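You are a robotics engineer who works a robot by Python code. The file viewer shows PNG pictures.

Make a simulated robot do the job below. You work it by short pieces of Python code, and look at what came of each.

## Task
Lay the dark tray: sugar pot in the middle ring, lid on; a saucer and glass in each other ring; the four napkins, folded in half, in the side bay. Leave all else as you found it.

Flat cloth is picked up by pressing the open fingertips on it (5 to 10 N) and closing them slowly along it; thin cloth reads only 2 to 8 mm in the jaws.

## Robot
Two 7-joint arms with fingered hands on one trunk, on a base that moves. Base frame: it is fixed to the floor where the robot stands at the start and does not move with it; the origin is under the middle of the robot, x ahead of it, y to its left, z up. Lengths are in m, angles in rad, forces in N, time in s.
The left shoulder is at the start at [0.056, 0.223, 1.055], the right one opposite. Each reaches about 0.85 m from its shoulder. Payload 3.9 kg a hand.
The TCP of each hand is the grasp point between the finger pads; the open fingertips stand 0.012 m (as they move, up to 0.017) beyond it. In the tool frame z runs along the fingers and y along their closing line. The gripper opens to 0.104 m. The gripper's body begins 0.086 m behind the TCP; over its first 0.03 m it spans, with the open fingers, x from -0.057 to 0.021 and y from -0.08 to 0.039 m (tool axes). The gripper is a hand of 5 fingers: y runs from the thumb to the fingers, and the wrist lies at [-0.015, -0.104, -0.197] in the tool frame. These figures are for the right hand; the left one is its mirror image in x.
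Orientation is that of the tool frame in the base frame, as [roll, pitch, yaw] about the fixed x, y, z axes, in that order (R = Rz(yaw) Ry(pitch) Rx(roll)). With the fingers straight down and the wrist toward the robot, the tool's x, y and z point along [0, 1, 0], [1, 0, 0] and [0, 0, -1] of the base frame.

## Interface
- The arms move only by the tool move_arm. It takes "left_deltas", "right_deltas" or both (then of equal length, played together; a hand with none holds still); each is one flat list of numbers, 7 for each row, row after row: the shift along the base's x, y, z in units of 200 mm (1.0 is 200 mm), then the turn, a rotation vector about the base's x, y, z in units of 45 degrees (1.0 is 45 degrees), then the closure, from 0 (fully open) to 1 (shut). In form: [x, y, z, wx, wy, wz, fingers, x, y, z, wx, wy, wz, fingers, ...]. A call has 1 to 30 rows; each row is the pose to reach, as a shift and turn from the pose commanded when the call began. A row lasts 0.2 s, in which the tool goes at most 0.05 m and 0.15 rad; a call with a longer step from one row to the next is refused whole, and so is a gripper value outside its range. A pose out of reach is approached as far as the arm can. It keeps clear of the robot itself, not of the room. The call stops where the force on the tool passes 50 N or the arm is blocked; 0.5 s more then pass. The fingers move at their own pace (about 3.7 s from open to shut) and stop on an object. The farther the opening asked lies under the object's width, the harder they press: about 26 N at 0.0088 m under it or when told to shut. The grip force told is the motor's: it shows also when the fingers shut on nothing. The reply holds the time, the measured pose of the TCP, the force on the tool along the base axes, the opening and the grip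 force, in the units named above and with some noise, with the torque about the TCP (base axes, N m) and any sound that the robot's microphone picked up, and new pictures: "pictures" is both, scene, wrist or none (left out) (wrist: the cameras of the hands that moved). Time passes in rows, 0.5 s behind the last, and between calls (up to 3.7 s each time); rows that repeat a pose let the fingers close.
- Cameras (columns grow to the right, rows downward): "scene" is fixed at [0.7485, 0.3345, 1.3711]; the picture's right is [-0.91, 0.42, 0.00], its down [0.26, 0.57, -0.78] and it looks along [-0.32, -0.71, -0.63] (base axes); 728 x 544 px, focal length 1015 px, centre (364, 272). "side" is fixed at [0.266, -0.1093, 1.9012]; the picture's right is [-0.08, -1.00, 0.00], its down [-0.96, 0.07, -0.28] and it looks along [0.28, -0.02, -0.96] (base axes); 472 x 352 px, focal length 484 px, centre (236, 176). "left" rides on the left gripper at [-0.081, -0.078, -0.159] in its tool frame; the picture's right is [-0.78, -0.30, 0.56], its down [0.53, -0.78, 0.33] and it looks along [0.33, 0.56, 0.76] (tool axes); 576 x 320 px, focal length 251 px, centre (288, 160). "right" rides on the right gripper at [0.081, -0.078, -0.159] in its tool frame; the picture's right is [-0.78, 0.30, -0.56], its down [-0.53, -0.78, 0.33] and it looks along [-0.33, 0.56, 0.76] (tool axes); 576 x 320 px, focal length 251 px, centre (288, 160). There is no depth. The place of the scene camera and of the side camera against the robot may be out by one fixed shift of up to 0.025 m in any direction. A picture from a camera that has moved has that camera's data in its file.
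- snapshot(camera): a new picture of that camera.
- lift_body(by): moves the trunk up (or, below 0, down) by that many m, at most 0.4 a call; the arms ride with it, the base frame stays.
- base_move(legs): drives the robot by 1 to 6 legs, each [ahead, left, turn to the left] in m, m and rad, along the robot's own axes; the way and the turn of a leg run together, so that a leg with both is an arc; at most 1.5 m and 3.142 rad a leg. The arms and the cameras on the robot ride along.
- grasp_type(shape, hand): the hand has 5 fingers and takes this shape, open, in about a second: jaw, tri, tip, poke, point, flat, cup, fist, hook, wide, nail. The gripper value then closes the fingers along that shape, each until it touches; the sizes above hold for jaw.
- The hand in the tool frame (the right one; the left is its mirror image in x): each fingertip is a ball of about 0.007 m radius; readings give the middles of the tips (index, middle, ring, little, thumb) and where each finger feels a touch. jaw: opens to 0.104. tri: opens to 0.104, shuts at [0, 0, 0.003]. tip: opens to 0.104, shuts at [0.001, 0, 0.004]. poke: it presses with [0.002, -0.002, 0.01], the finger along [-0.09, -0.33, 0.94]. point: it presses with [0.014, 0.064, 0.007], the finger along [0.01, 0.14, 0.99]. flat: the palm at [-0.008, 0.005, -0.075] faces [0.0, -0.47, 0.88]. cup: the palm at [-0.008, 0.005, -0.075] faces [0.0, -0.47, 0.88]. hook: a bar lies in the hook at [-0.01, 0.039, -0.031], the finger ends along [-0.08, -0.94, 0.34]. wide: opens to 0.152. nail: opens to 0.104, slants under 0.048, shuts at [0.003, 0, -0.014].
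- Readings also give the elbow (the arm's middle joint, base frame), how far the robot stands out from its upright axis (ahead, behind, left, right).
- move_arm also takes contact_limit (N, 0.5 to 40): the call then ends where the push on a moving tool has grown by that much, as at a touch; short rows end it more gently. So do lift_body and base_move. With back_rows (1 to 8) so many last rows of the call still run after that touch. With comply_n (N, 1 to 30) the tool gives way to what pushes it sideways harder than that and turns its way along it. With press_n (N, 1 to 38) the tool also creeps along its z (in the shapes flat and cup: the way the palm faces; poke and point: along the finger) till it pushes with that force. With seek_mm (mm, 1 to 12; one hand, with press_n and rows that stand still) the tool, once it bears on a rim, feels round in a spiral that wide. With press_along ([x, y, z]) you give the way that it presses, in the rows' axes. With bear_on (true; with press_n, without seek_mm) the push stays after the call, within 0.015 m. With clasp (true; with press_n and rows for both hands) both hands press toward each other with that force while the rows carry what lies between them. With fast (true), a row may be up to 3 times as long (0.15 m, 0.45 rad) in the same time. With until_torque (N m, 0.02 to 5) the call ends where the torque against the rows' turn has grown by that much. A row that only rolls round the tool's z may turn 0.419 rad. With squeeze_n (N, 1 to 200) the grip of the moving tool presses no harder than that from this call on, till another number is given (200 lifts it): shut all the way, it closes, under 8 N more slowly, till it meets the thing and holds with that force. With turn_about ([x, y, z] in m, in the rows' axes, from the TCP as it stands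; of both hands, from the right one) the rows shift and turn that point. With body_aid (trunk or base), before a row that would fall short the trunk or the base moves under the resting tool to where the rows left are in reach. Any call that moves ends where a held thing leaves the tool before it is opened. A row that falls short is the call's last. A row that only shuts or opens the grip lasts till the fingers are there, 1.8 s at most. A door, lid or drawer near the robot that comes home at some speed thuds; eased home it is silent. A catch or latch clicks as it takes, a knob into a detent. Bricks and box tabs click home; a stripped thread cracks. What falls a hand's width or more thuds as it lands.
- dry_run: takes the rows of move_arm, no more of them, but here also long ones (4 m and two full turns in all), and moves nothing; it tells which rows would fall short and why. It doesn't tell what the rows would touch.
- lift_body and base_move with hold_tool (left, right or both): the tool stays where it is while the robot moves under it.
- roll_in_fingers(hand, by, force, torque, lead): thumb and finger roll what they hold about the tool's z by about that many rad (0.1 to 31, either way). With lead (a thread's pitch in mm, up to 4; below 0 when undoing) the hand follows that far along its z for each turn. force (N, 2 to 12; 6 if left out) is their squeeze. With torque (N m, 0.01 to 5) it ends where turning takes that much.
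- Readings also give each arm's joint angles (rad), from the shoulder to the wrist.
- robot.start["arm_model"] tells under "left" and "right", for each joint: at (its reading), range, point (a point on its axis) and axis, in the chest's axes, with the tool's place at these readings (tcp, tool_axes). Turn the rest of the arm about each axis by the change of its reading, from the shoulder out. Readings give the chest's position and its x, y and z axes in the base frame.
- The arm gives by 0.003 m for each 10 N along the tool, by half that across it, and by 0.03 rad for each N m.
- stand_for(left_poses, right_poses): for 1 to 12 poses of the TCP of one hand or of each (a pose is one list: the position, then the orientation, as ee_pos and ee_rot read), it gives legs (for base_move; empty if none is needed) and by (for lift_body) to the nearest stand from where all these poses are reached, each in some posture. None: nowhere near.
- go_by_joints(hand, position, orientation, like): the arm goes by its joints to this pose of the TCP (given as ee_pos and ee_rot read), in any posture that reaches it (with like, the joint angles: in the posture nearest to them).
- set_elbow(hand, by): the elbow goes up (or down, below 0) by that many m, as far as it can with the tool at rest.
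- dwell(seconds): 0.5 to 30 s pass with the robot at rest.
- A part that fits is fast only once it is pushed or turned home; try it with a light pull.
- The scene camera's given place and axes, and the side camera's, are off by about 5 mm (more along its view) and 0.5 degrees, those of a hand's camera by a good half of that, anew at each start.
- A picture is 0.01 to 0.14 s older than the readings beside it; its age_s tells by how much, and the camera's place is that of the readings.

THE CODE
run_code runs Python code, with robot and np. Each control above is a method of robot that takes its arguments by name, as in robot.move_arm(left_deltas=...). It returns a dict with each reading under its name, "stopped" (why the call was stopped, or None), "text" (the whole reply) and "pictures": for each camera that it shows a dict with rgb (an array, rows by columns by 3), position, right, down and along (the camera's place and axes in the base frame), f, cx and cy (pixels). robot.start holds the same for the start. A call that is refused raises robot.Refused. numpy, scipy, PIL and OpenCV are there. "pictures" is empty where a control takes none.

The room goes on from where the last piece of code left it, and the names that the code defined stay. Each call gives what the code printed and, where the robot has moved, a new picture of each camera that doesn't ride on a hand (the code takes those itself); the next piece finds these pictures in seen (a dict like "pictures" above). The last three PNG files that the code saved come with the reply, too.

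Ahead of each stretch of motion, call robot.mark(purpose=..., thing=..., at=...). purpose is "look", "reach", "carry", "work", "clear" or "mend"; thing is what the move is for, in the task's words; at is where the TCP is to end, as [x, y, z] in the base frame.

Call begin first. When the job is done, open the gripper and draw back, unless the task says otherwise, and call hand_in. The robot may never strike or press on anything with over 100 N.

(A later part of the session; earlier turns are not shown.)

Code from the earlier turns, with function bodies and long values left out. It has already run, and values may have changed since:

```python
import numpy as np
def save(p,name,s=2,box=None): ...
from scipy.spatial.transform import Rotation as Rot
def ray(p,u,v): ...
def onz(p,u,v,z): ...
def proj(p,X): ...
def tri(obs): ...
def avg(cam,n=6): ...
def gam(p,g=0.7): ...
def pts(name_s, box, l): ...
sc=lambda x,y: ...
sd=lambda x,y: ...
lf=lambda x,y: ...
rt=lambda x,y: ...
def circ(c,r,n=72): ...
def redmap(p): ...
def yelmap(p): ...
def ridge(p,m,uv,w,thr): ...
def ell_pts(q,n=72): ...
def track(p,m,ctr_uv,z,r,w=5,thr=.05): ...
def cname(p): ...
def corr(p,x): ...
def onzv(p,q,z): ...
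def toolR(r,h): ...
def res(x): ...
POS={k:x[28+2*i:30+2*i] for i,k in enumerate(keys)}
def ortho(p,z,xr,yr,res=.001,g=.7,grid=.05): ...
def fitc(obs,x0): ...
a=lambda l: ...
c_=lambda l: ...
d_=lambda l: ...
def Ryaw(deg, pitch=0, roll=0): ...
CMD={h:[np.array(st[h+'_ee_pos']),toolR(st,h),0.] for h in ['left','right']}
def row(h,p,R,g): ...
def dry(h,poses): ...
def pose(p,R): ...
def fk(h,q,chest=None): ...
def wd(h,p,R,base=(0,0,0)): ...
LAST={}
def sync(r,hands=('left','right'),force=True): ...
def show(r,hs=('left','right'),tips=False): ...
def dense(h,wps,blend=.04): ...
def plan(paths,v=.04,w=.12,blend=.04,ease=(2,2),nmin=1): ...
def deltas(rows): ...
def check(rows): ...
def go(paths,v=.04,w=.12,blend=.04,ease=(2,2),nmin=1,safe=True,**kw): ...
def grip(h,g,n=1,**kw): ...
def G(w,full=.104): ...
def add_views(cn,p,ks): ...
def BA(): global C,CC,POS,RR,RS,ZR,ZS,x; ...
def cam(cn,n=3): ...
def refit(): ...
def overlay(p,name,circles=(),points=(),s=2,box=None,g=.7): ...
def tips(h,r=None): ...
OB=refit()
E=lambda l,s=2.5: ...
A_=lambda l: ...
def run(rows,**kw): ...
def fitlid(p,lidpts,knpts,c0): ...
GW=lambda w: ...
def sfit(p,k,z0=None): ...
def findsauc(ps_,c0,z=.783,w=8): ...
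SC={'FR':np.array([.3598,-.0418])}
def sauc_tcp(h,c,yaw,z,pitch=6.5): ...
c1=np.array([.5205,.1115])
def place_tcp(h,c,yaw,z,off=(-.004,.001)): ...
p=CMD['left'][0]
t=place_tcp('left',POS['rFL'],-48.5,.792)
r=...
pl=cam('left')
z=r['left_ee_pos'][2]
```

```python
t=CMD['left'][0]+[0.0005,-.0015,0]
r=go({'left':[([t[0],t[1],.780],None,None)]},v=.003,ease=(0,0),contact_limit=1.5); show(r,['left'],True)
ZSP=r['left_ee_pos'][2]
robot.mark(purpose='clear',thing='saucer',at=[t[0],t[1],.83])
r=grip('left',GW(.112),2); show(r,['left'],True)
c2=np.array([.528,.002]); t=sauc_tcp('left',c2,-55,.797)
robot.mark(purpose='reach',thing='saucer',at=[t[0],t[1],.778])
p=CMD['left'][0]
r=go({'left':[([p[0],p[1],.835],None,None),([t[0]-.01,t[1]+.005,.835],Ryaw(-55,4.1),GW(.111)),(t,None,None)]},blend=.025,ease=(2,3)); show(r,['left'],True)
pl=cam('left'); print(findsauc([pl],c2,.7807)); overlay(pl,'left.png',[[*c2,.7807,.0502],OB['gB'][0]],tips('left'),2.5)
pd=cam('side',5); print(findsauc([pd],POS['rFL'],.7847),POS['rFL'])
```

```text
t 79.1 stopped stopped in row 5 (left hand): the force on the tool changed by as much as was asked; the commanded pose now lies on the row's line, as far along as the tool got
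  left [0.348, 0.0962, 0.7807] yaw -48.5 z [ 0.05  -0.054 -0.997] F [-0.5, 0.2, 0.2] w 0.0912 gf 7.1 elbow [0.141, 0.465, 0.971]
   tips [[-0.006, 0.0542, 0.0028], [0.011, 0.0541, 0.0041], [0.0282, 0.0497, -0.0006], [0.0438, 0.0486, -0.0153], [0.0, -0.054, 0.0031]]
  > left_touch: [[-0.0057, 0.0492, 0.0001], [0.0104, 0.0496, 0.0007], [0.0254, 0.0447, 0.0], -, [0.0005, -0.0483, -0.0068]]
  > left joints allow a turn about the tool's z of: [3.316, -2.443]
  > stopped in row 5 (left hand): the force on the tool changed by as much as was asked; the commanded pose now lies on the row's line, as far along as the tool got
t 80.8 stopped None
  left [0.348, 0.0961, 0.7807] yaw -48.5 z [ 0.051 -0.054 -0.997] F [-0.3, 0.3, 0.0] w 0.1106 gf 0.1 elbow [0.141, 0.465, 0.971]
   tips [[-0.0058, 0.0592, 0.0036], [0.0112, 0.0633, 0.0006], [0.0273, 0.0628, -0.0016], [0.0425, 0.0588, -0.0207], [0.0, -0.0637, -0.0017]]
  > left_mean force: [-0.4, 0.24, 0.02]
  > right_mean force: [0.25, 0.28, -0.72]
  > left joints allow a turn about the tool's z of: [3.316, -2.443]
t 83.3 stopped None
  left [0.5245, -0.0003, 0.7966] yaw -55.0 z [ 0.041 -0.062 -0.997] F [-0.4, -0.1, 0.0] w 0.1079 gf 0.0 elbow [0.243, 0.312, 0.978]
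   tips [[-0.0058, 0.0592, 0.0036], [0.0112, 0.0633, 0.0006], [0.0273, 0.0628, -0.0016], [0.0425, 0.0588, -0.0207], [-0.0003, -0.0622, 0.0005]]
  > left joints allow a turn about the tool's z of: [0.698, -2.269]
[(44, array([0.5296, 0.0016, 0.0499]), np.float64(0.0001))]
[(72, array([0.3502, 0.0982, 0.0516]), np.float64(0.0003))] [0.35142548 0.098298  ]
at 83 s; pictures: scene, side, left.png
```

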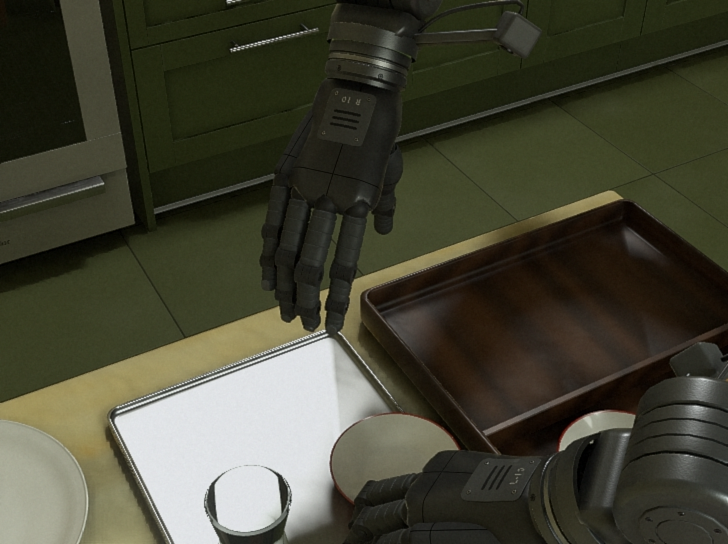

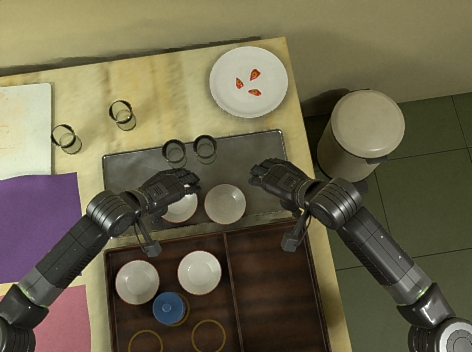

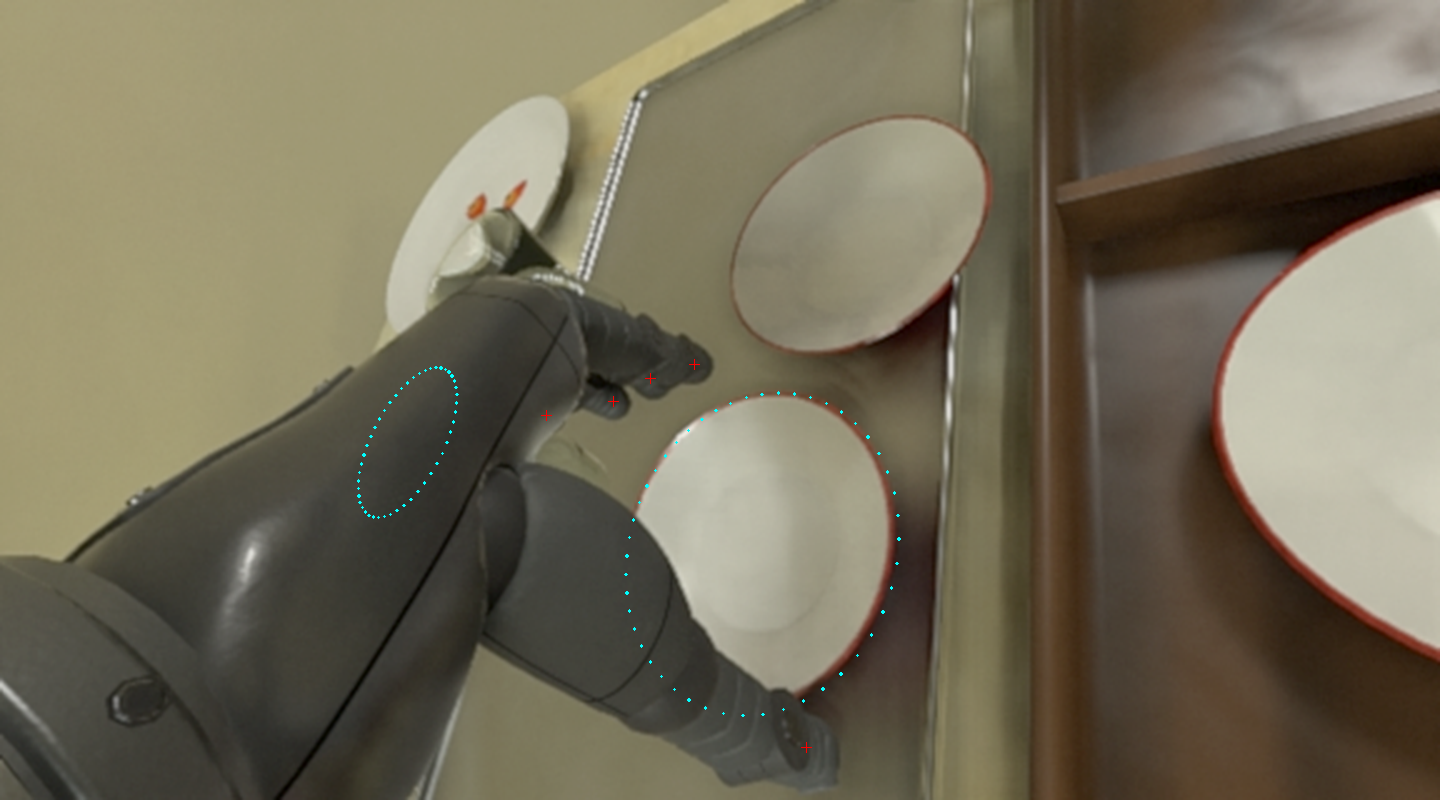

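```python
SC['FL']=np.array([.3505,.0983])
c2=np.array([.529,.0017]); t=sauc_tcp('left',c2,-55,.778)
r=go({'left':[([t[0],t[1],.79],None,GW(.117)),(t,None,None)]},v=.006,ease=(0,2),blend=.003); show(r,['left'],True)
if abs(r['left_ee_pos'][2]-.778)<.0008:
    r=grip('left',GW(.084),2,squeeze_n=7); show(r,['left'],True)
    robot.mark(purpose='carry',thing='saucer',at=[*POS['rNR'],.781])
    p=CMD['left'][0]
    r=go({'left':[([p[0],p[1],p[2]+.007],None,None)]},v=.003,ease=(0,0),nmin=2); show(r,['left'],True)
```

```text
t 84.7 stopped None
  left [0.5253, 0.0004, 0.7781] yaw -55.0 z [ 0.041 -0.062 -0.997] F [-0.5, -0.2, 0.0] w 0.114 gf 0.1 elbow [0.241, 0.31, 0.968]
   tips [[-0.0058, 0.064, 0.0009], [0.0112, 0.0666, 0.0003], [0.0283, 0.0661, -0.0025], [0.0431, 0.063, -0.0234], [0.0002, -0.0663, -0.0019]]
  > left joints allow a turn about the tool's z of: [0.698, -2.269]
t 86.2 stopped None
  left [0.5246, 0.0001, 0.7784] yaw -55.0 z [ 0.041 -0.062 -0.997] F [-0.3, -0.5, 0.8] w 0.0908 gf 6.6 elbow [0.241, 0.31, 0.968]
   tips [[-0.0054, 0.051, 0.0042], [0.0113, 0.0499, 0.0038], [0.0294, 0.0495, 0.0002], [0.0421, 0.0447, -0.0137], [-0.0005, -0.0568, 0.0022]]
  > left_mean force: [-0.43, -0.17, 0.4]
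  > left_touch: [[-0.0048, 0.047, -0.0014], [0.0115, 0.047, -0.0011], [0.0252, 0.0444, -0.0014], -, [0.0, -0.0496, -0.0066]]
  > right_mean force: [0.14, -0.03, -0.54]
  > left joints allow a turn about the tool's z of: [0.698, -2.269]
t 87.3 stopped None
  left [0.5246, 0.0008, 0.7851] yaw -55.0 z [ 0.043 -0.061 -0.997] F [-0.6, -0.1, -1.0] w 0.0961 gf 7.1 elbow [0.242, 0.312, 0.975]
   tips [[-0.0054, 0.051, 0.0042], [0.0113, 0.0499, 0.0038], [0.0294, 0.0495, 0.0002], [0.0421, 0.0447, -0.0137], [-0.0005, -0.0568, 0.0022]]
  > left_touch: [[-0.0055, 0.047, -0.0013], [0.0111, 0.0471, -0.0011], [0.0251, 0.0437, -0.002], -, [-0.0003, -0.0493, -0.0055]]
  > left joints allow a turn about the tool's z of: [0.698, -2.269]
at 87 s; pictures: scene, side
```

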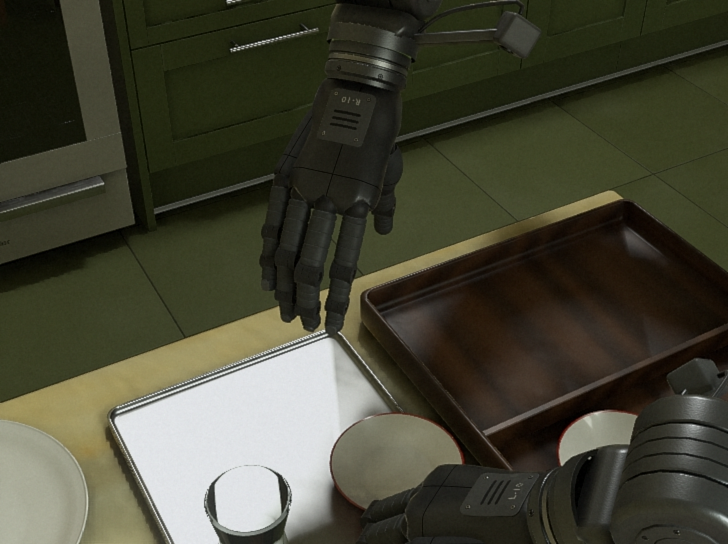

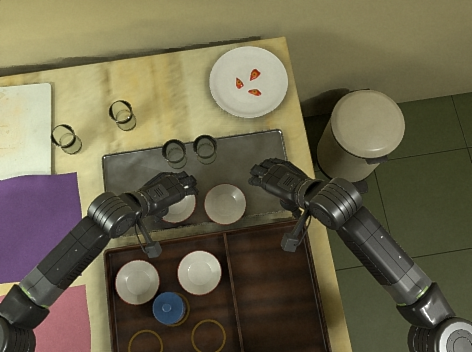

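```python
r=robot.dwell(seconds=1.5); LAST['r']=r; show(r,['left'],True)
```

```text
t 88.8 stopped None
  left [0.5247, 0.0005, 0.7858] yaw -55.0 z [ 0.041 -0.061 -0.997] F [-0.7, 0.2, 0.2] w 0.0908 gf 6.8 elbow [0.243, 0.312, 0.975]
   tips [[-0.0054, 0.051, 0.0042], [0.0107, 0.0486, 0.0035], [0.0262, 0.0479, -0.0002], [0.0421, 0.0447, -0.0137], [0.0012, -0.0566, 0.0036]]
  > left_mean force: [-0.56, 0.08, 0.02]
  > left_touch: [[-0.0042, 0.0466, -0.0021], [0.0108, 0.0472, -0.0036], [0.024, 0.0437, -0.0027], -, [-0.0003, -0.0501, 0.0028]]
  > right_mean force: [0.11, -0.05, -0.54]
at 89 s; pictures: scene, side
```

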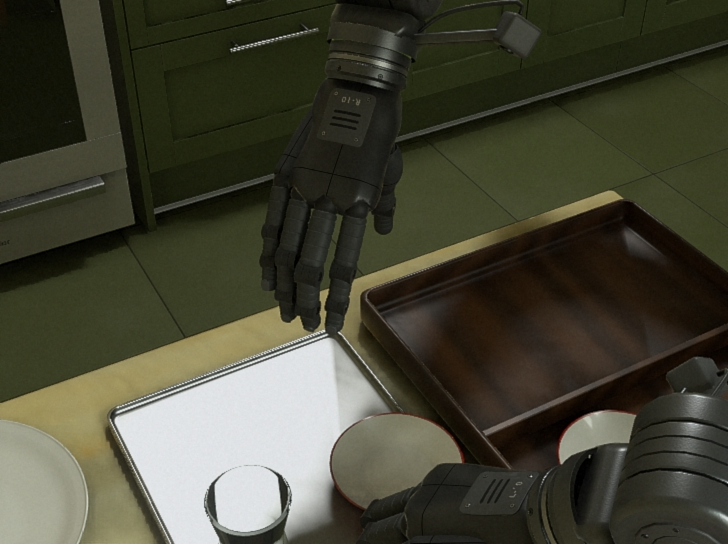

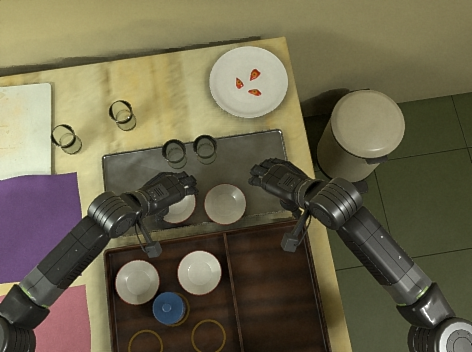

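```python
robot.mark(purpose='mend',thing='saucer',at=[.524,.002,.7792])
r=grip('left',GW(.117),2)
pl=cam('left'); f=findsauc([pl],c2,.7807); print(f); c2=f[0][1][:2]
def sauc_tcp(h,c,yaw,z,yo=.003):
    R=Ryaw(yaw); s=1 if h=='right' else -1
    return np.r_[np.array(c)+(R@np.array([s*.004,-yo,0]))[:2],z]
t=sauc_tcp('left',c2,-55,.7793)
r=go({'left':[(t,Ryaw(-55,4.3),None)]},v=.003,ease=(0,0),nmin=3); show(r,['left'],True)
r=grip('left',GW(.084),2,squeeze_n=7); show(r,['left'],True)
```

```text
[(44, array([0.5298, 0.0046, 0.0499]), np.float64(0.0001))]
t 92.0 stopped None
  left [0.5251, 0.0047, 0.7797] yaw -55.0 z [ 0.041 -0.062 -0.997] F [-0.4, -0.2, -0.1] w 0.1129 gf 0.1 elbow [0.241, 0.314, 0.972]
   tips [[-0.0062, 0.0642, 0.0015], [0.0115, 0.0647, 0.0004], [0.0269, 0.0664, -0.0019], [0.0438, 0.0628, -0.024], [-0.0001, -0.066, -0.0028]]
  > left joints allow a turn about the tool's z of: [0.698, -2.269]
t 93.4 stopped None
  left [0.5244, 0.005, 0.7795] yaw -55.0 z [ 0.043 -0.061 -0.997] F [-0.4, 0.1, 0.5] w 0.0885 gf 7.2 elbow [0.241, 0.315, 0.972]
   tips [[-0.0055, 0.0516, 0.0035], [0.0115, 0.0507, 0.0025], [0.0278, 0.0483, 0.0006], [0.0424, 0.0447, -0.0129], [-0.0003, -0.057, 0.0013]]
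  > left_mean force: [-0.29, -0.09, -0.05]
  > left_touch: [[-0.0046, 0.0478, -0.0003], [0.0108, 0.0473, 0.0003], [0.0253, 0.0442, 0.0001], -, [-0.0003, -0.0507, -0.0051]]
  > right_mean force: [0.14, -0.05, -0.53]
  > left joints allow a turn about the tool's z of: [0.698, -2.269]
at 93 s; pictures: scene, side
```

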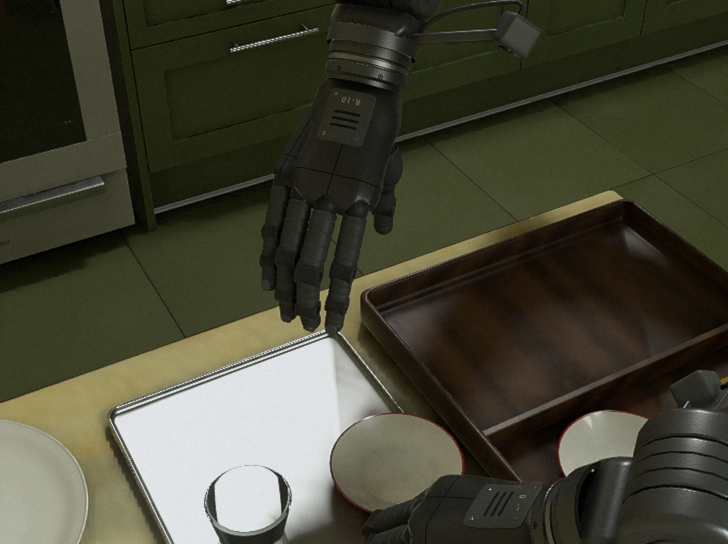

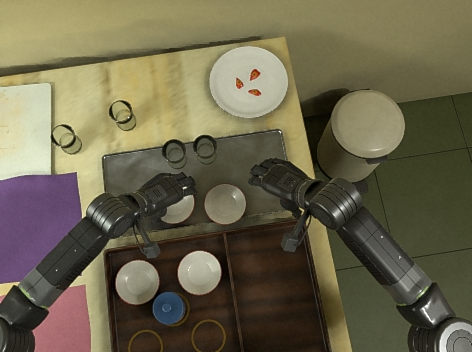

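```python
r=grip('left',GW(.110),2)
p=CMD['left'][0].copy()
r=go({'left':[([p[0],p[1],.7788],None,None)]},v=.003,ease=(0,0),nmin=2); show(r,['left'],True)
r=grip('left',GW(.084),2,squeeze_n=7); show(r,['left'],True)
```

```text
t 95.9 stopped None
  left [0.5247, 0.0046, 0.7791] yaw -55.0 z [ 0.041 -0.062 -0.997] F [-0.3, 0.0, -0.2] w 0.1091 gf 0.0 elbow [0.241, 0.3151, 0.971]
   tips [[-0.006, 0.0609, 0.0012], [0.0104, 0.0618, 0.0027], [0.0276, 0.0622, -0.0018], [0.0432, 0.0593, -0.02], [0.0001, -0.0632, -0.0002]]
  > left joints allow a turn about the tool's z of: [0.698, -2.269]
t 97.2 stopped None
  left [0.5245, 0.0045, 0.7798] yaw -55.0 z [ 0.041 -0.062 -0.997] F [-0.7, 0.1, 1.6] w 0.0958 gf 6.7 elbow [0.241, 0.314, 0.972]
   tips [[-0.0057, 0.0503, 0.0041], [0.0108, 0.0511, 0.0037], [0.0274, 0.0501, 0.0], [0.043, 0.0464, -0.0124], [0.0004, -0.0577, 0.0017]]
  > left_mean force: [-0.36, -0.01, 0.21]
  > left_touch: [[-0.0053, 0.0462, 0.0002], [0.0108, 0.0469, -0.0001], [0.0255, 0.0442, -0.0002], -, [0.0003, -0.0498, -0.0053]]
  > right_mean force: [0.14, -0.09, -0.55]
  > left joints allow a turn about the tool's z of: [0.698, -2.269]
at 97 s; pictures: scene, side
```

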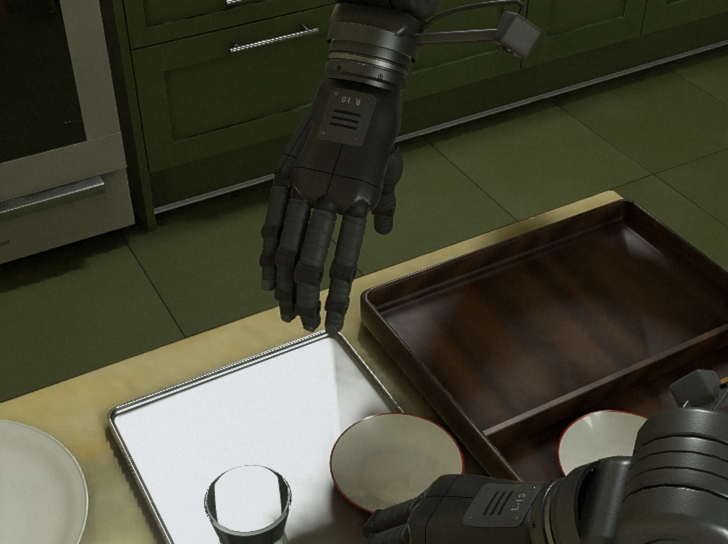

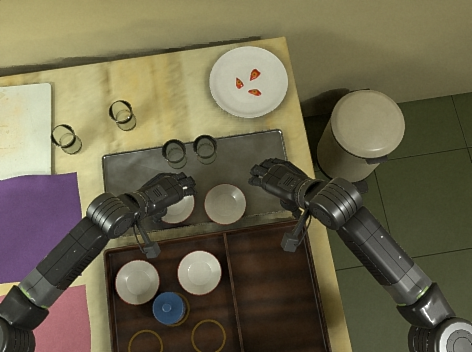

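```python
r=grip('left',GW(.110),2)
pl=cam('left'); f=findsauc([pl],c2,.7807); print(f); c2=f[0][1][:2]
def sauc_tcp(h,c,yaw,z,yo=.001,xo=.0015):
    R=Ryaw(yaw); s=1 if h=='right' else -1
    return np.r_[np.array(c)+(R@np.array([s*xo,-yo,0]))[:2],z]
t=sauc_tcp('left',c2,-55,.7786); print(t,CMD['left'][0])
r=go({'left':[(t,None,None)]},v=.003,ease=(0,0),nmin=2); show(r,['left'],True)
r=grip('left',GW(.088),2,squeeze_n=7); show(r,['left'],True)
```

```text
[(43, array([0.5283, 0.0096, 0.0499]), np.float64(0.0001))]
[0.5264977  0.00955879 0.7786    ] [0.5245 0.0045 0.779 ]
t 99.8 stopped None
  left [0.5263, 0.01, 0.7786] yaw -55.0 z [ 0.041 -0.062 -0.997] F [-0.4, 0.0, -0.3] w 0.1113 gf 0.0 elbow [0.24, 0.317, 0.971]
   tips [[-0.0061, 0.0603, 0.001], [0.0113, 0.0617, 0.0023], [0.0287, 0.0621, -0.0021], [0.0432, 0.0615, -0.0216], [0.0002, -0.063, -0.0002]]
  > left joints allow a turn about the tool's z of: [0.698, -2.269]
t 100.9 stopped None
  left [0.5265, 0.0093, 0.779] yaw -55.0 z [ 0.042 -0.064 -0.997] F [-0.2, -0.8, 1.2] w 0.0958 gf 7.3 elbow [0.24, 0.316, 0.971]
   tips [[-0.0066, 0.0557, 0.0029], [0.0116, 0.0551, 0.0039], [0.0283, 0.0513, -0.0006], [0.0429, 0.0518, -0.016], [-0.0008, -0.0547, 0.0023]]
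  > left_mean force: [-0.42, -0.01, 0.17]
  > left_touch: [[-0.0051, 0.0526, 0.0018], [0.0104, 0.0508, 0.0007], -, -, [0.0002, -0.0454, -0.006]]
  > right_mean force: [0.14, -0.14, -0.57]
  > left joints allow a turn about the tool's z of: [0.698, -2.269]
at 101 s; pictures: scene, side
```

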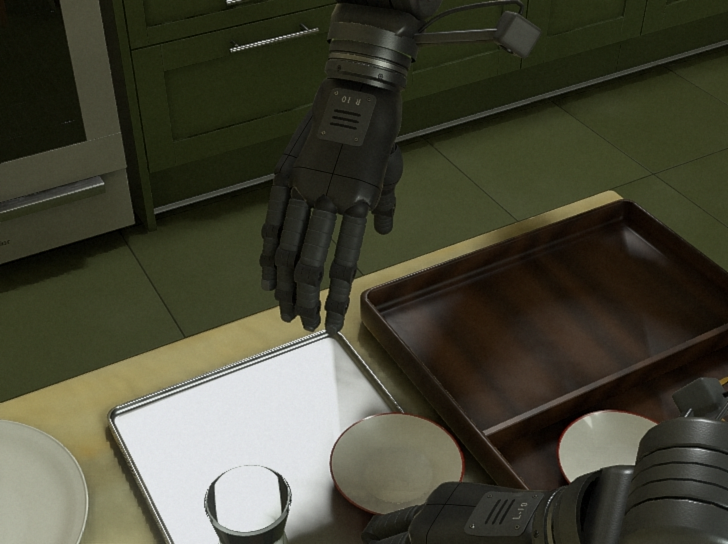

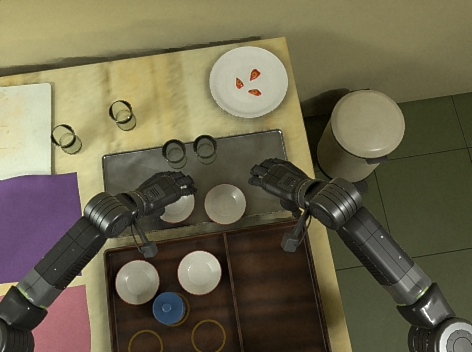

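```python
import re
def touch(r,h):
    for l in r['text'].split('\n'):
        if l.startswith(h+'_touch'):
            return eval(l.split(':',1)[1].replace(' -,',' None,').replace('[-,','[None,').replace(' -]',' None]').replace(' -,',' None,'))
    return [None]*5
T0=touch(r,'left'); print(T0)
robot.mark(purpose='carry',thing='saucer',at=[*POS['rNR'],.781])
p=CMD['left'][0]
r=go({'left':[([p[0],p[1],p[2]+.009],None,None)]},v=.002,ease=(0,0),nmin=2); show(r,['left'],True)
t=place_tcp('left',POS['rNR'],-37.5,.792,off=(-.002,.002))
rows=plan({'left':[([p[0],p[1],.822],None,None),([.36,-.075,.822],Ryaw(-46,4.2),None),([.28,-.078,.822],Ryaw(-42,4.2),None),([t[0],t[1],.82],Ryaw(-37.5,4.2),None),(t,None,None)]},v=.028,blend=.025,ease=(3,3)); print(check(rows))
```

```text
[[-0.0051, 0.0526, 0.0018], [0.0104, 0.0508, 0.0007], None, None, [0.0002, -0.0454, -0.006]]
t 102.1 stopped None
  left [0.527, 0.0098, 0.7872] yaw -55.0 z [ 0.041 -0.062 -0.997] F [-0.4, 0.1, -0.6] w 0.0973 gf 7.2 elbow [0.241, 0.317, 0.975]
   tips [[-0.0057, 0.0552, 0.004], [0.0116, 0.0551, 0.0039], [0.0283, 0.0513, -0.0006], [0.0434, 0.0515, -0.0151], [-0.0008, -0.0547, 0.0023]]
  > left_touch: [[-0.0043, 0.0501, 0.0054], [0.009, 0.0502, 0.0029], -, -, [-0.0004, -0.0462, -0.0054]]
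  > left joints allow a turn about the tool's z of: [0.698, -2.269]
(17, ['every row is in reach'])
at 102 s; pictures: scene, side
```

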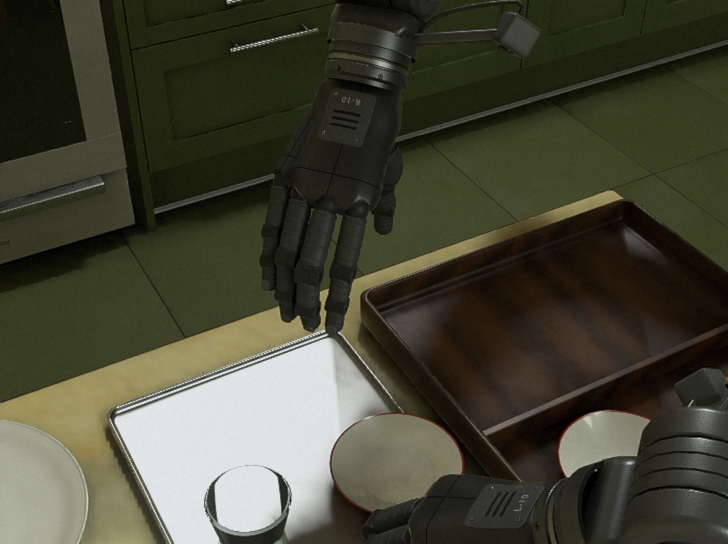

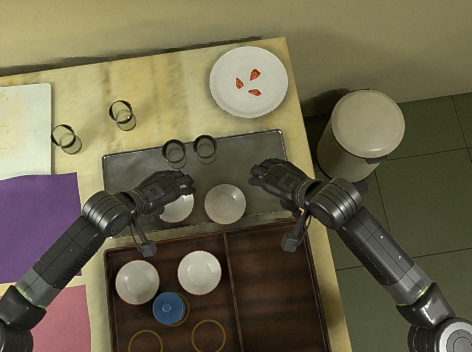

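```python
r=robot.dwell(seconds=1.0); LAST['r']=r; show(r,['left'],True)
pl=cam('left',6); overlay(pl,'left.png',[[*c2,.7807,.0502],[*c2,.7895,.0502]],tips('left'),5,(210,110,380,320))
pr=cam('right',6); overlay(pr,'right.png',[[*c2,.7807,.0502]],tips('left'),8,(140,0,280,100))
ps=cam('scene',6); save(gam(ps,.5),'scene.png',5,(300,400,540,544))
```

```text
t 103.1 stopped None
  left [0.527, 0.0097, 0.7872] yaw -55.0 z [ 0.041 -0.062 -0.997] F [-0.5, 0.1, -0.6] w 0.0973 gf 6.9 elbow [0.241, 0.317, 0.975]
   tips [[-0.0057, 0.0552, 0.004], [0.0116, 0.0551, 0.0039], [0.0283, 0.0513, -0.0006], [0.0434, 0.0515, -0.0151], [-0.0008, -0.0547, 0.0023]]
  > left_mean force: [-0.44, 0.11, -0.61]
  > left_touch: [[-0.0045, 0.05, 0.0043], [0.0111, 0.05, 0.0029], [0.024, 0.0459, -0.0013], -, [0.0002, -0.0461, -0.0053]]
  > right_mean force: [0.14, -0.13, -0.58]
at 103 s; pictures: scene, side, left.png, right.png, scene.png
```

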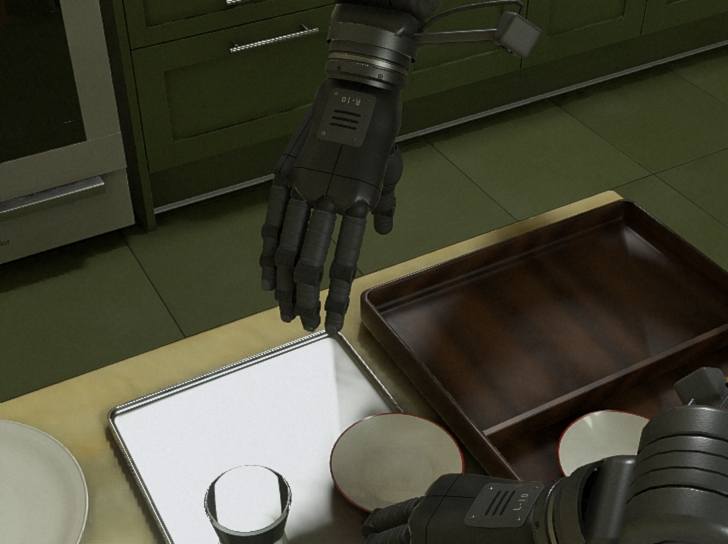

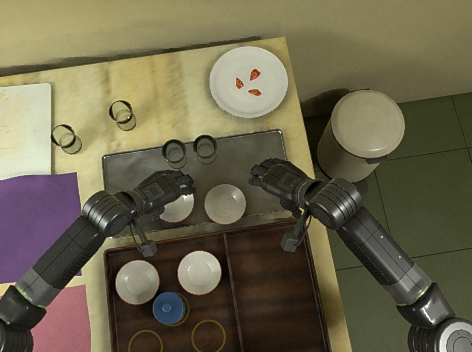

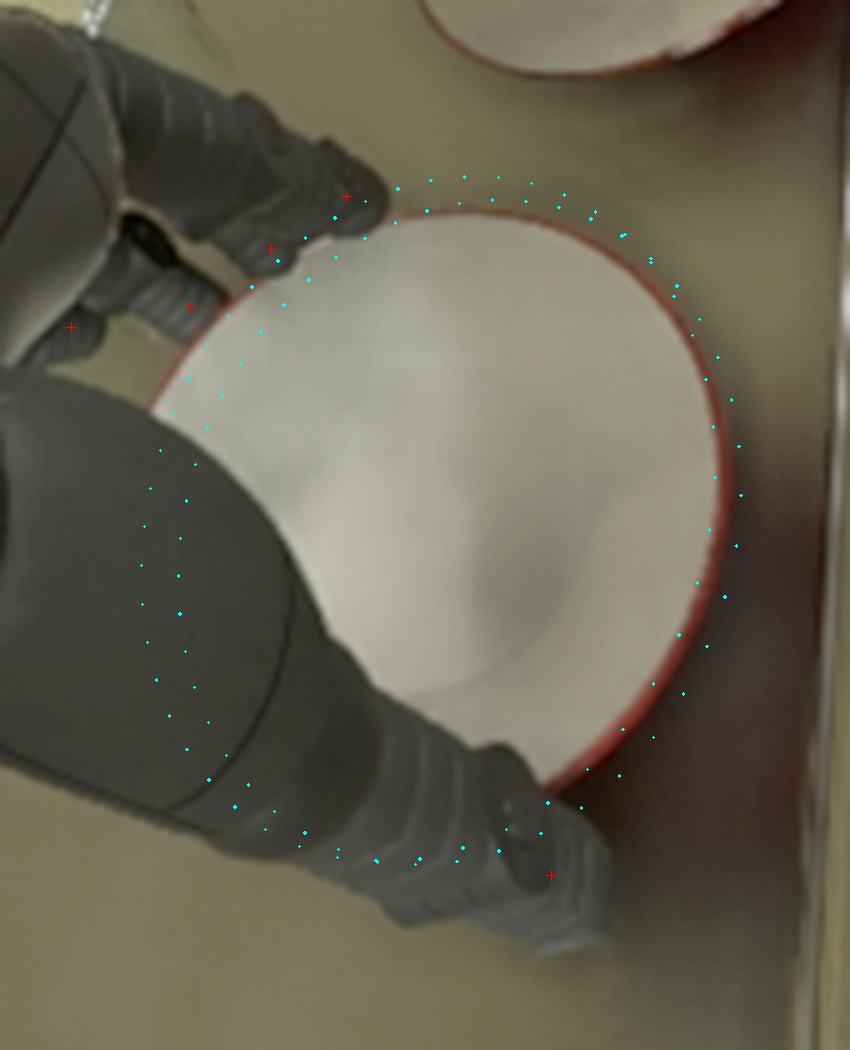

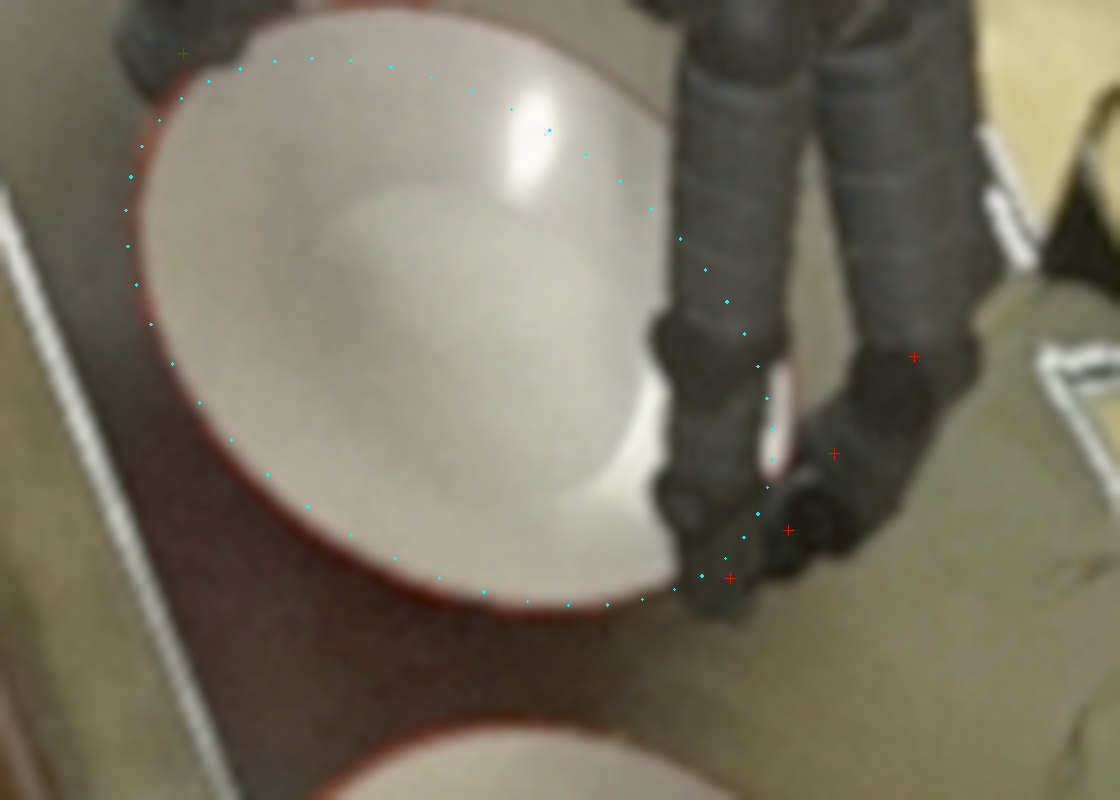

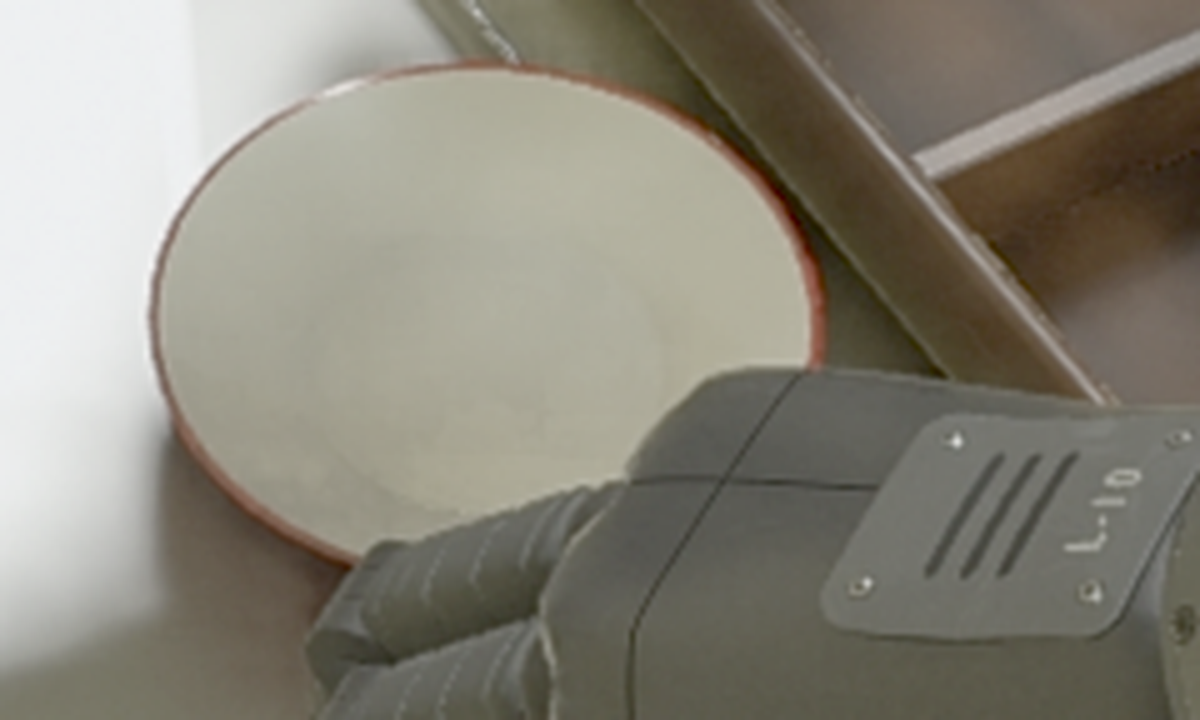

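```python
robot.mark(purpose='mend',thing='saucer',at=[.524,.008,.7777])
p=CMD['left'][0].copy()
r=go({'left':[([p[0],p[1],.781],None,None)]},v=.003,ease=(0,0))
r=grip('left',GW(.110),2)
pl=cam('left'); f=findsauc([pl],c2,.7807); print(f); c2=f[0][1][:2]
t=sauc_tcp('left',c2,-55,.7776,yo=.001,xo=.005); print(t,CMD['left'][0])
r=go({'left':[(t,Ryaw(-55,4.0),None)]},v=.003,ease=(0,0),nmin=2); show(r,['left'],True)
r=grip('left',GW(.0875),3,squeeze_n=7); show(r,['left'],True)
```

```text
[(46, array([0.5317, 0.0103, 0.0499]), np.float64(0.0001))]
[0.52703066 0.00825127 0.7776    ] [0.5271 0.0091 0.7844]
t 107.9 stopped None
  left [0.5263, 0.0096, 0.7747] yaw -55.0 z [ 0.04  -0.057 -0.998] F [0.0, -0.7, 1.8] w 0.1106 gf 0.0 elbow [0.24, 0.315, 0.968]
   tips [[-0.006, 0.0611, 0.0008], [0.0114, 0.0616, 0.0024], [0.0278, 0.0626, -0.0021], [0.0434, 0.0577, -0.0204], [0.0, -0.062, -0.0004]]
  > left_touch: [-, -, -, -, [-0.0019, -0.0661, 0.0057]]
  > left joints allow a turn about the tool's z of: [0.698, -2.269]
t 109.3 stopped None
  left [0.5262, 0.0103, 0.7762] yaw -55.0 z [ 0.039 -0.056 -0.998] F [-1.5, 0.7, 4.5] w 0.0965 gf 7.3 elbow [0.24, 0.315, 0.969]
   tips [[-0.0056, 0.0552, 0.0036], [0.0118, 0.0526, 0.005], [0.0282, 0.0517, 0.0007], [0.0429, 0.0496, -0.0158], [-0.0002, -0.057, 0.0019]]
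  > left_mean force: [-1.06, 0.43, 3.78]
  > left_touch: [[-0.0053, 0.0484, -0.0019], [0.0101, 0.049, -0.0018], [0.0258, 0.0462, -0.0028], -, [-0.0001, -0.0505, -0.0037]]
  > right_mean force: [0.13, -0.1, -0.59]
  > left joints allow a turn about the tool's z of: [0.698, -2.269]
at 109 s; pictures: scene, side
```

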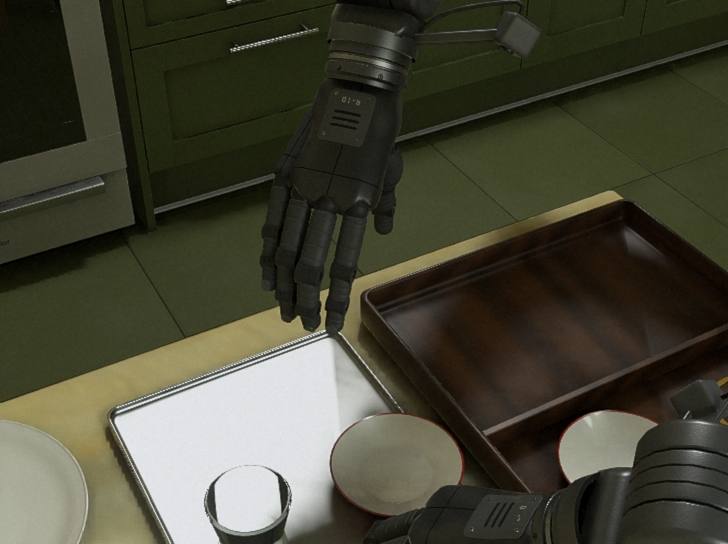

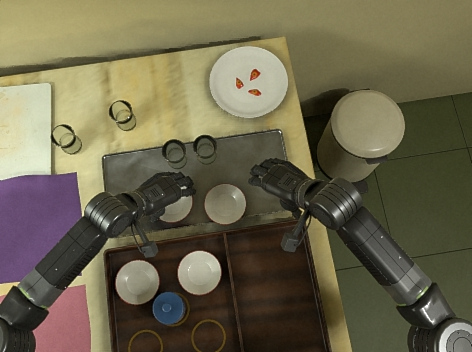

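```python
r=grip('left',GW(.110),2); show(r,['left'],True)
pl=cam('left'); f=findsauc([pl],c2,.7807); print(f); c2=f[0][1][:2]
t=sauc_tcp('left',c2,-55,.7779,yo=.001,xo=.005); print(t,CMD['left'][0])
r=go({'left':[(t,Ryaw(-55,4.2),None)]},v=.003,ease=(0,0),nmin=2); show(r,['left'],True)
```

```text
t 111.8 stopped None
  left [0.5265, 0.0098, 0.7763] yaw -55.0 z [ 0.038 -0.055 -0.998] F [-0.2, -0.3, -0.2] w 0.1087 gf 0.0 elbow [0.24, 0.314, 0.969]
   tips [[-0.0059, 0.0579, 0.0026], [0.0109, 0.0603, 0.0033], [0.0272, 0.0631, -0.0006], [0.0434, 0.0595, -0.0215], [0.0001, -0.0621, -0.0006]]
  > left_mean force: [-0.2, -0.2, 0.23]
  > right_mean force: [0.07, -0.01, -0.54]
  > left joints allow a turn about the tool's z of: [0.698, -2.269]
[(45, array([0.5318, 0.0134, 0.05  ]), np.float64(0.0001))]
[0.52713066 0.01135127 0.7779    ] [0.5265 0.0098 0.7763]
t 112.7 stopped None
  left [0.527, 0.0113, 0.7754] yaw -55.0 z [ 0.043 -0.057 -0.997] F [-0.3, 0.0, -0.1] w 0.1094 gf 0.0 elbow [0.239, 0.316, 0.968]
   tips [[-0.0056, 0.0601, 0.0017], [0.0109, 0.0603, 0.0033], [0.0272, 0.0631, -0.0006], [0.0434, 0.0595, -0.0215], [0.0001, -0.0621, -0.0006]]
  > left_touch: [-, -, -, -, [0.0001, -0.0629, 0.0068]]
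  > left joints allow a turn about the tool's z of: [0.698, -2.269]
at 113 s; pictures: scene, side
```

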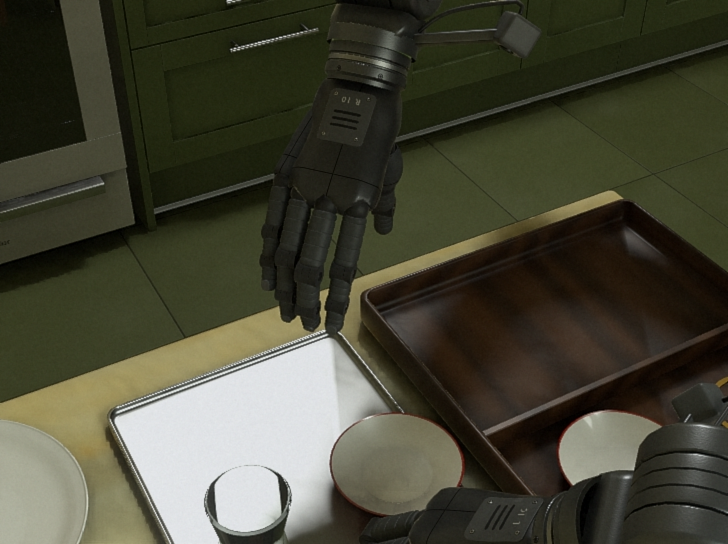

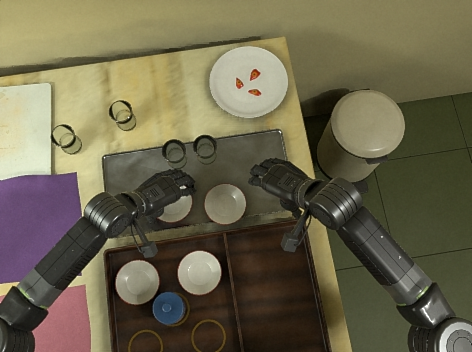

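```python
def run(rows,**kw):
    n=len(next(iter(rows.values()))); k=int(np.ceil(n/30)); cuts=np.linspace(0,n,k+1).round().astype(int)
    for a,b in zip(cuts[:-1],cuts[1:]):
        r=robot.move_arm(**deltas({h:l[a:b] for h,l in rows.items()}),**kw); LAST['r']=r
        for h,l in rows.items():
            p,R,g=l[b-1]; CMD[h]=[p,R,g]
            if r['stopped'] or 'press_n' in kw or np.linalg.norm(p-r[h+'_ee_pos'])>.008: CMD[h][0]=np.array(r[h+'_ee_pos'])
            if (Rot.from_matrix(R@toolR(r,h).T).magnitude()>.05): CMD[h][1]=toolR(r,h)
        if r['stopped']: break
    return r
def resync(h):   # only after a free move
    CMD[h][0]=np.array(LAST['r'][h+'_ee_pos']); CMD[h][1]=toolR(LAST['r'],h)
resync('left')
t=sauc_tcp('left',c2,-55,.7785,yo=.001,xo=.005)
r=go({'left':[(t,Ryaw(-55,4.0),None)]},v=.003,ease=(0,0),nmin=2); show(r,['left'],True)
if abs(r['left_ee_pos'][2]-.7784)<.0006:
    r=grip('left',GW(.0875),3,squeeze_n=7); show(r,['left'],True)
```

```text
t 113.6 stopped None
  left [0.5276, 0.0112, 0.7781] yaw -55.1 z [ 0.039 -0.064 -0.997] F [-0.2, 0.3, -0.4] w 0.1087 gf 0.1 elbow [0.24, 0.316, 0.969]
   tips [[-0.0062, 0.0576, 0.0029], [0.0109, 0.0603, 0.0033], [0.0272, 0.0631, -0.0006], [0.0434, 0.0595, -0.0215], [0.0001, -0.0621, -0.0006]]
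  > left joints allow a turn about the tool's z of: [0.698, -2.269]
t 115.1 stopped None
  left [0.5272, 0.0117, 0.7788] yaw -55.0 z [ 0.04  -0.064 -0.997] F [-0.7, 0.6, 0.8] w 0.0946 gf 4.8 elbow [0.239, 0.317, 0.969]
   tips [[-0.0053, 0.0491, 0.0032], [0.0114, 0.0506, 0.0048], [0.0287, 0.0479, 0.0002], [0.0436, 0.0474, -0.0137], [0.0002, -0.0578, 0.0027]]
  > left_mean force: [-0.38, 0.14, 0.03]
  > left_touch: [[-0.0052, 0.0457, -0.0031], [0.0106, 0.0473, -0.0037], [0.0245, 0.0448, -0.004], -, [0.0003, -0.0498, -0.0051]]
  > right_mean force: [0.08, -0.04, -0.54]
  > left joints allow a turn about the tool's z of: [0.698, -2.269]
at 115 s; pictures: scene, side
```

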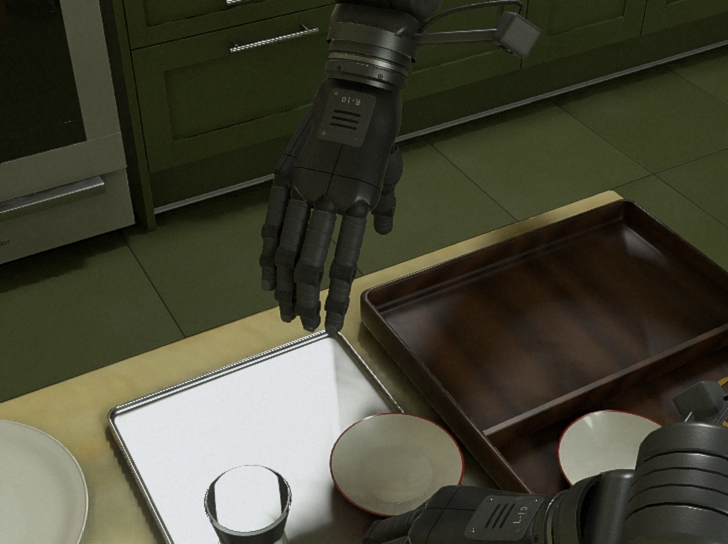

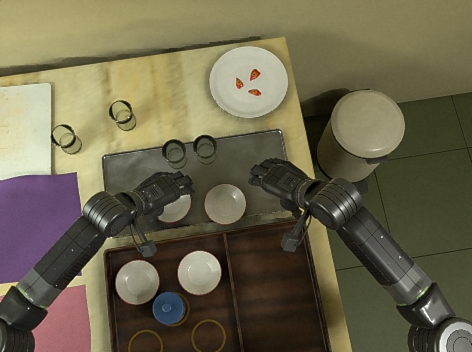

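```python
r=grip('left',GW(.114),2)
pl=cam('left'); f=findsauc([pl],c2,.7807); print(f); c2=f[0][1][:2]
t=sauc_tcp('left',c2,-55,.7786,yo=.001,xo=.0018); print(t,CMD['left'][0])
r=go({'left':[(t,None,None)]},v=.003,ease=(0,0),nmin=2); show(r,['left'],True)
if abs(r['left_ee_pos'][2]-.7782)<.0006:
    r=grip('left',GW(.083),3,squeeze_n=7); show(r,['left'],True)
```

```text
[(43, array([0.5316, 0.017 , 0.0499]), np.float64(0.0001))]
[0.52955195 0.01678671 0.7786    ] [0.52713066 0.01135127 0.7785    ]
t 117.5 stopped None
  left [0.5296, 0.0172, 0.7786] yaw -55.0 z [ 0.039 -0.065 -0.997] F [-0.5, 0.2, -0.3] w 0.1144 gf 0.0 elbow [0.239, 0.319, 0.969]
   tips [[-0.0068, 0.0634, 0.0005], [0.0107, 0.0636, 0.0008], [0.0279, 0.0638, -0.0018], [0.0425, 0.0557, -0.0179], [-0.0001, -0.0636, -0.0001]]
  > left joints allow a turn about the tool's z of: [0.698, -2.269]
t 119.0 stopped None
  left [0.5297, 0.0167, 0.7792] yaw -55.0 z [ 0.04  -0.066 -0.997] F [0.1, -0.6, 1.1] w 0.0939 gf 6.9 elbow [0.239, 0.319, 0.969]
   tips [[-0.0073, 0.0536, 0.0042], [0.0112, 0.0511, 0.0039], [0.0288, 0.0467, -0.0006], [0.0421, 0.043, -0.0132], [-0.0005, -0.0583, 0.0023]]
  > left_mean force: [-0.29, -0.07, 0.23]
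  > left_touch: [[-0.0057, 0.0468, 0.0015], [0.0106, 0.046, 0.0013], [0.0237, 0.0422, 0.0013], -, [0.0001, -0.0503, -0.006]]
  > right_mean force: [0.09, -0.04, -0.56]
  > left joints allow a turn about the tool's z of: [0.698, -2.269]
at 119 s; pictures: scene, side
```

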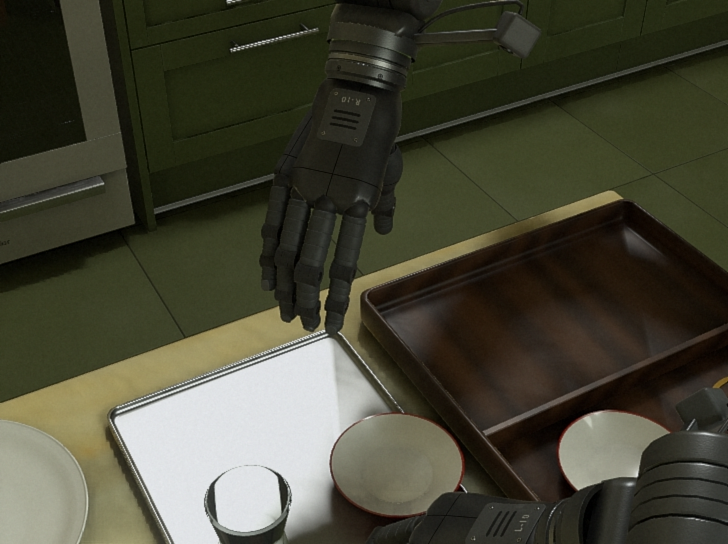

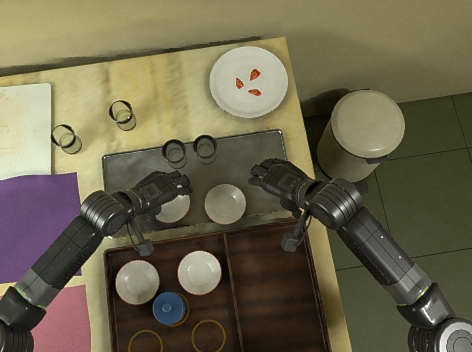

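```python
r=grip('left',GW(.114),2,squeeze_n=8)
pl=cam('left'); f=findsauc([pl],c2,.7807); print(f); c2=f[0][1][:2]
t=sauc_tcp('left',c2,-55,.7783,yo=.000,xo=.003); print(t,CMD['left'][0])
r=go({'left':[(t,None,None)]},v=.003,ease=(0,0),nmin=2); show(r,['left'],True)
if abs(r['left_ee_pos'][2]-.7782)<.0006:
    r=grip('left',GW(.085),2,squeeze_n=8); show(r,['left'],True)
```

```text
[(46, array([0.5303, 0.0202, 0.0499]), np.float64(0.0001))]
[0.52784254 0.01847927 0.7783    ] [0.52955195 0.01678671 0.7786    ]
t 121.4 stopped None
  left [0.5283, 0.0187, 0.7782] yaw -55.0 z [ 0.04  -0.063 -0.997] F [-0.1, 0.1, -0.4] w 0.1148 gf 0.0 elbow [0.238, 0.321, 0.968]
   tips [[-0.0063, 0.0632, 0.0004], [0.011, 0.0649, 0.0011], [0.0284, 0.0651, -0.002], [0.0433, 0.0615, -0.022], [0.0008, -0.0657, -0.0007]]
  > left joints allow a turn about the tool's z of: [0.698, -2.269]
t 122.9 stopped None
  left [0.5283, 0.0183, 0.7782] yaw -55.1 z [ 0.039 -0.063 -0.997] F [0.2, 0.1, 0.0] w 0.0912 gf 8.4 elbow [0.238, 0.32, 0.969]
   tips [[-0.0063, 0.0543, 0.0029], [0.0111, 0.0531, 0.004], [0.0278, 0.0502, 0.0001], [0.042, 0.0461, -0.014], [0.0005, -0.0557, 0.003]]
  > left_mean force: [0.0, 0.08, 0.23]
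  > left_touch: [[-0.0046, 0.0489, -0.0012], [0.0094, 0.0491, -0.0011], [0.0238, 0.0444, -0.002], -, [0.0001, -0.0477, -0.0058]]
  > right_mean force: [0.07, -0.06, -0.55]
  > left joints allow a turn about the tool's z of: [0.698, -2.269]
at 123 s; pictures: scene, side
```

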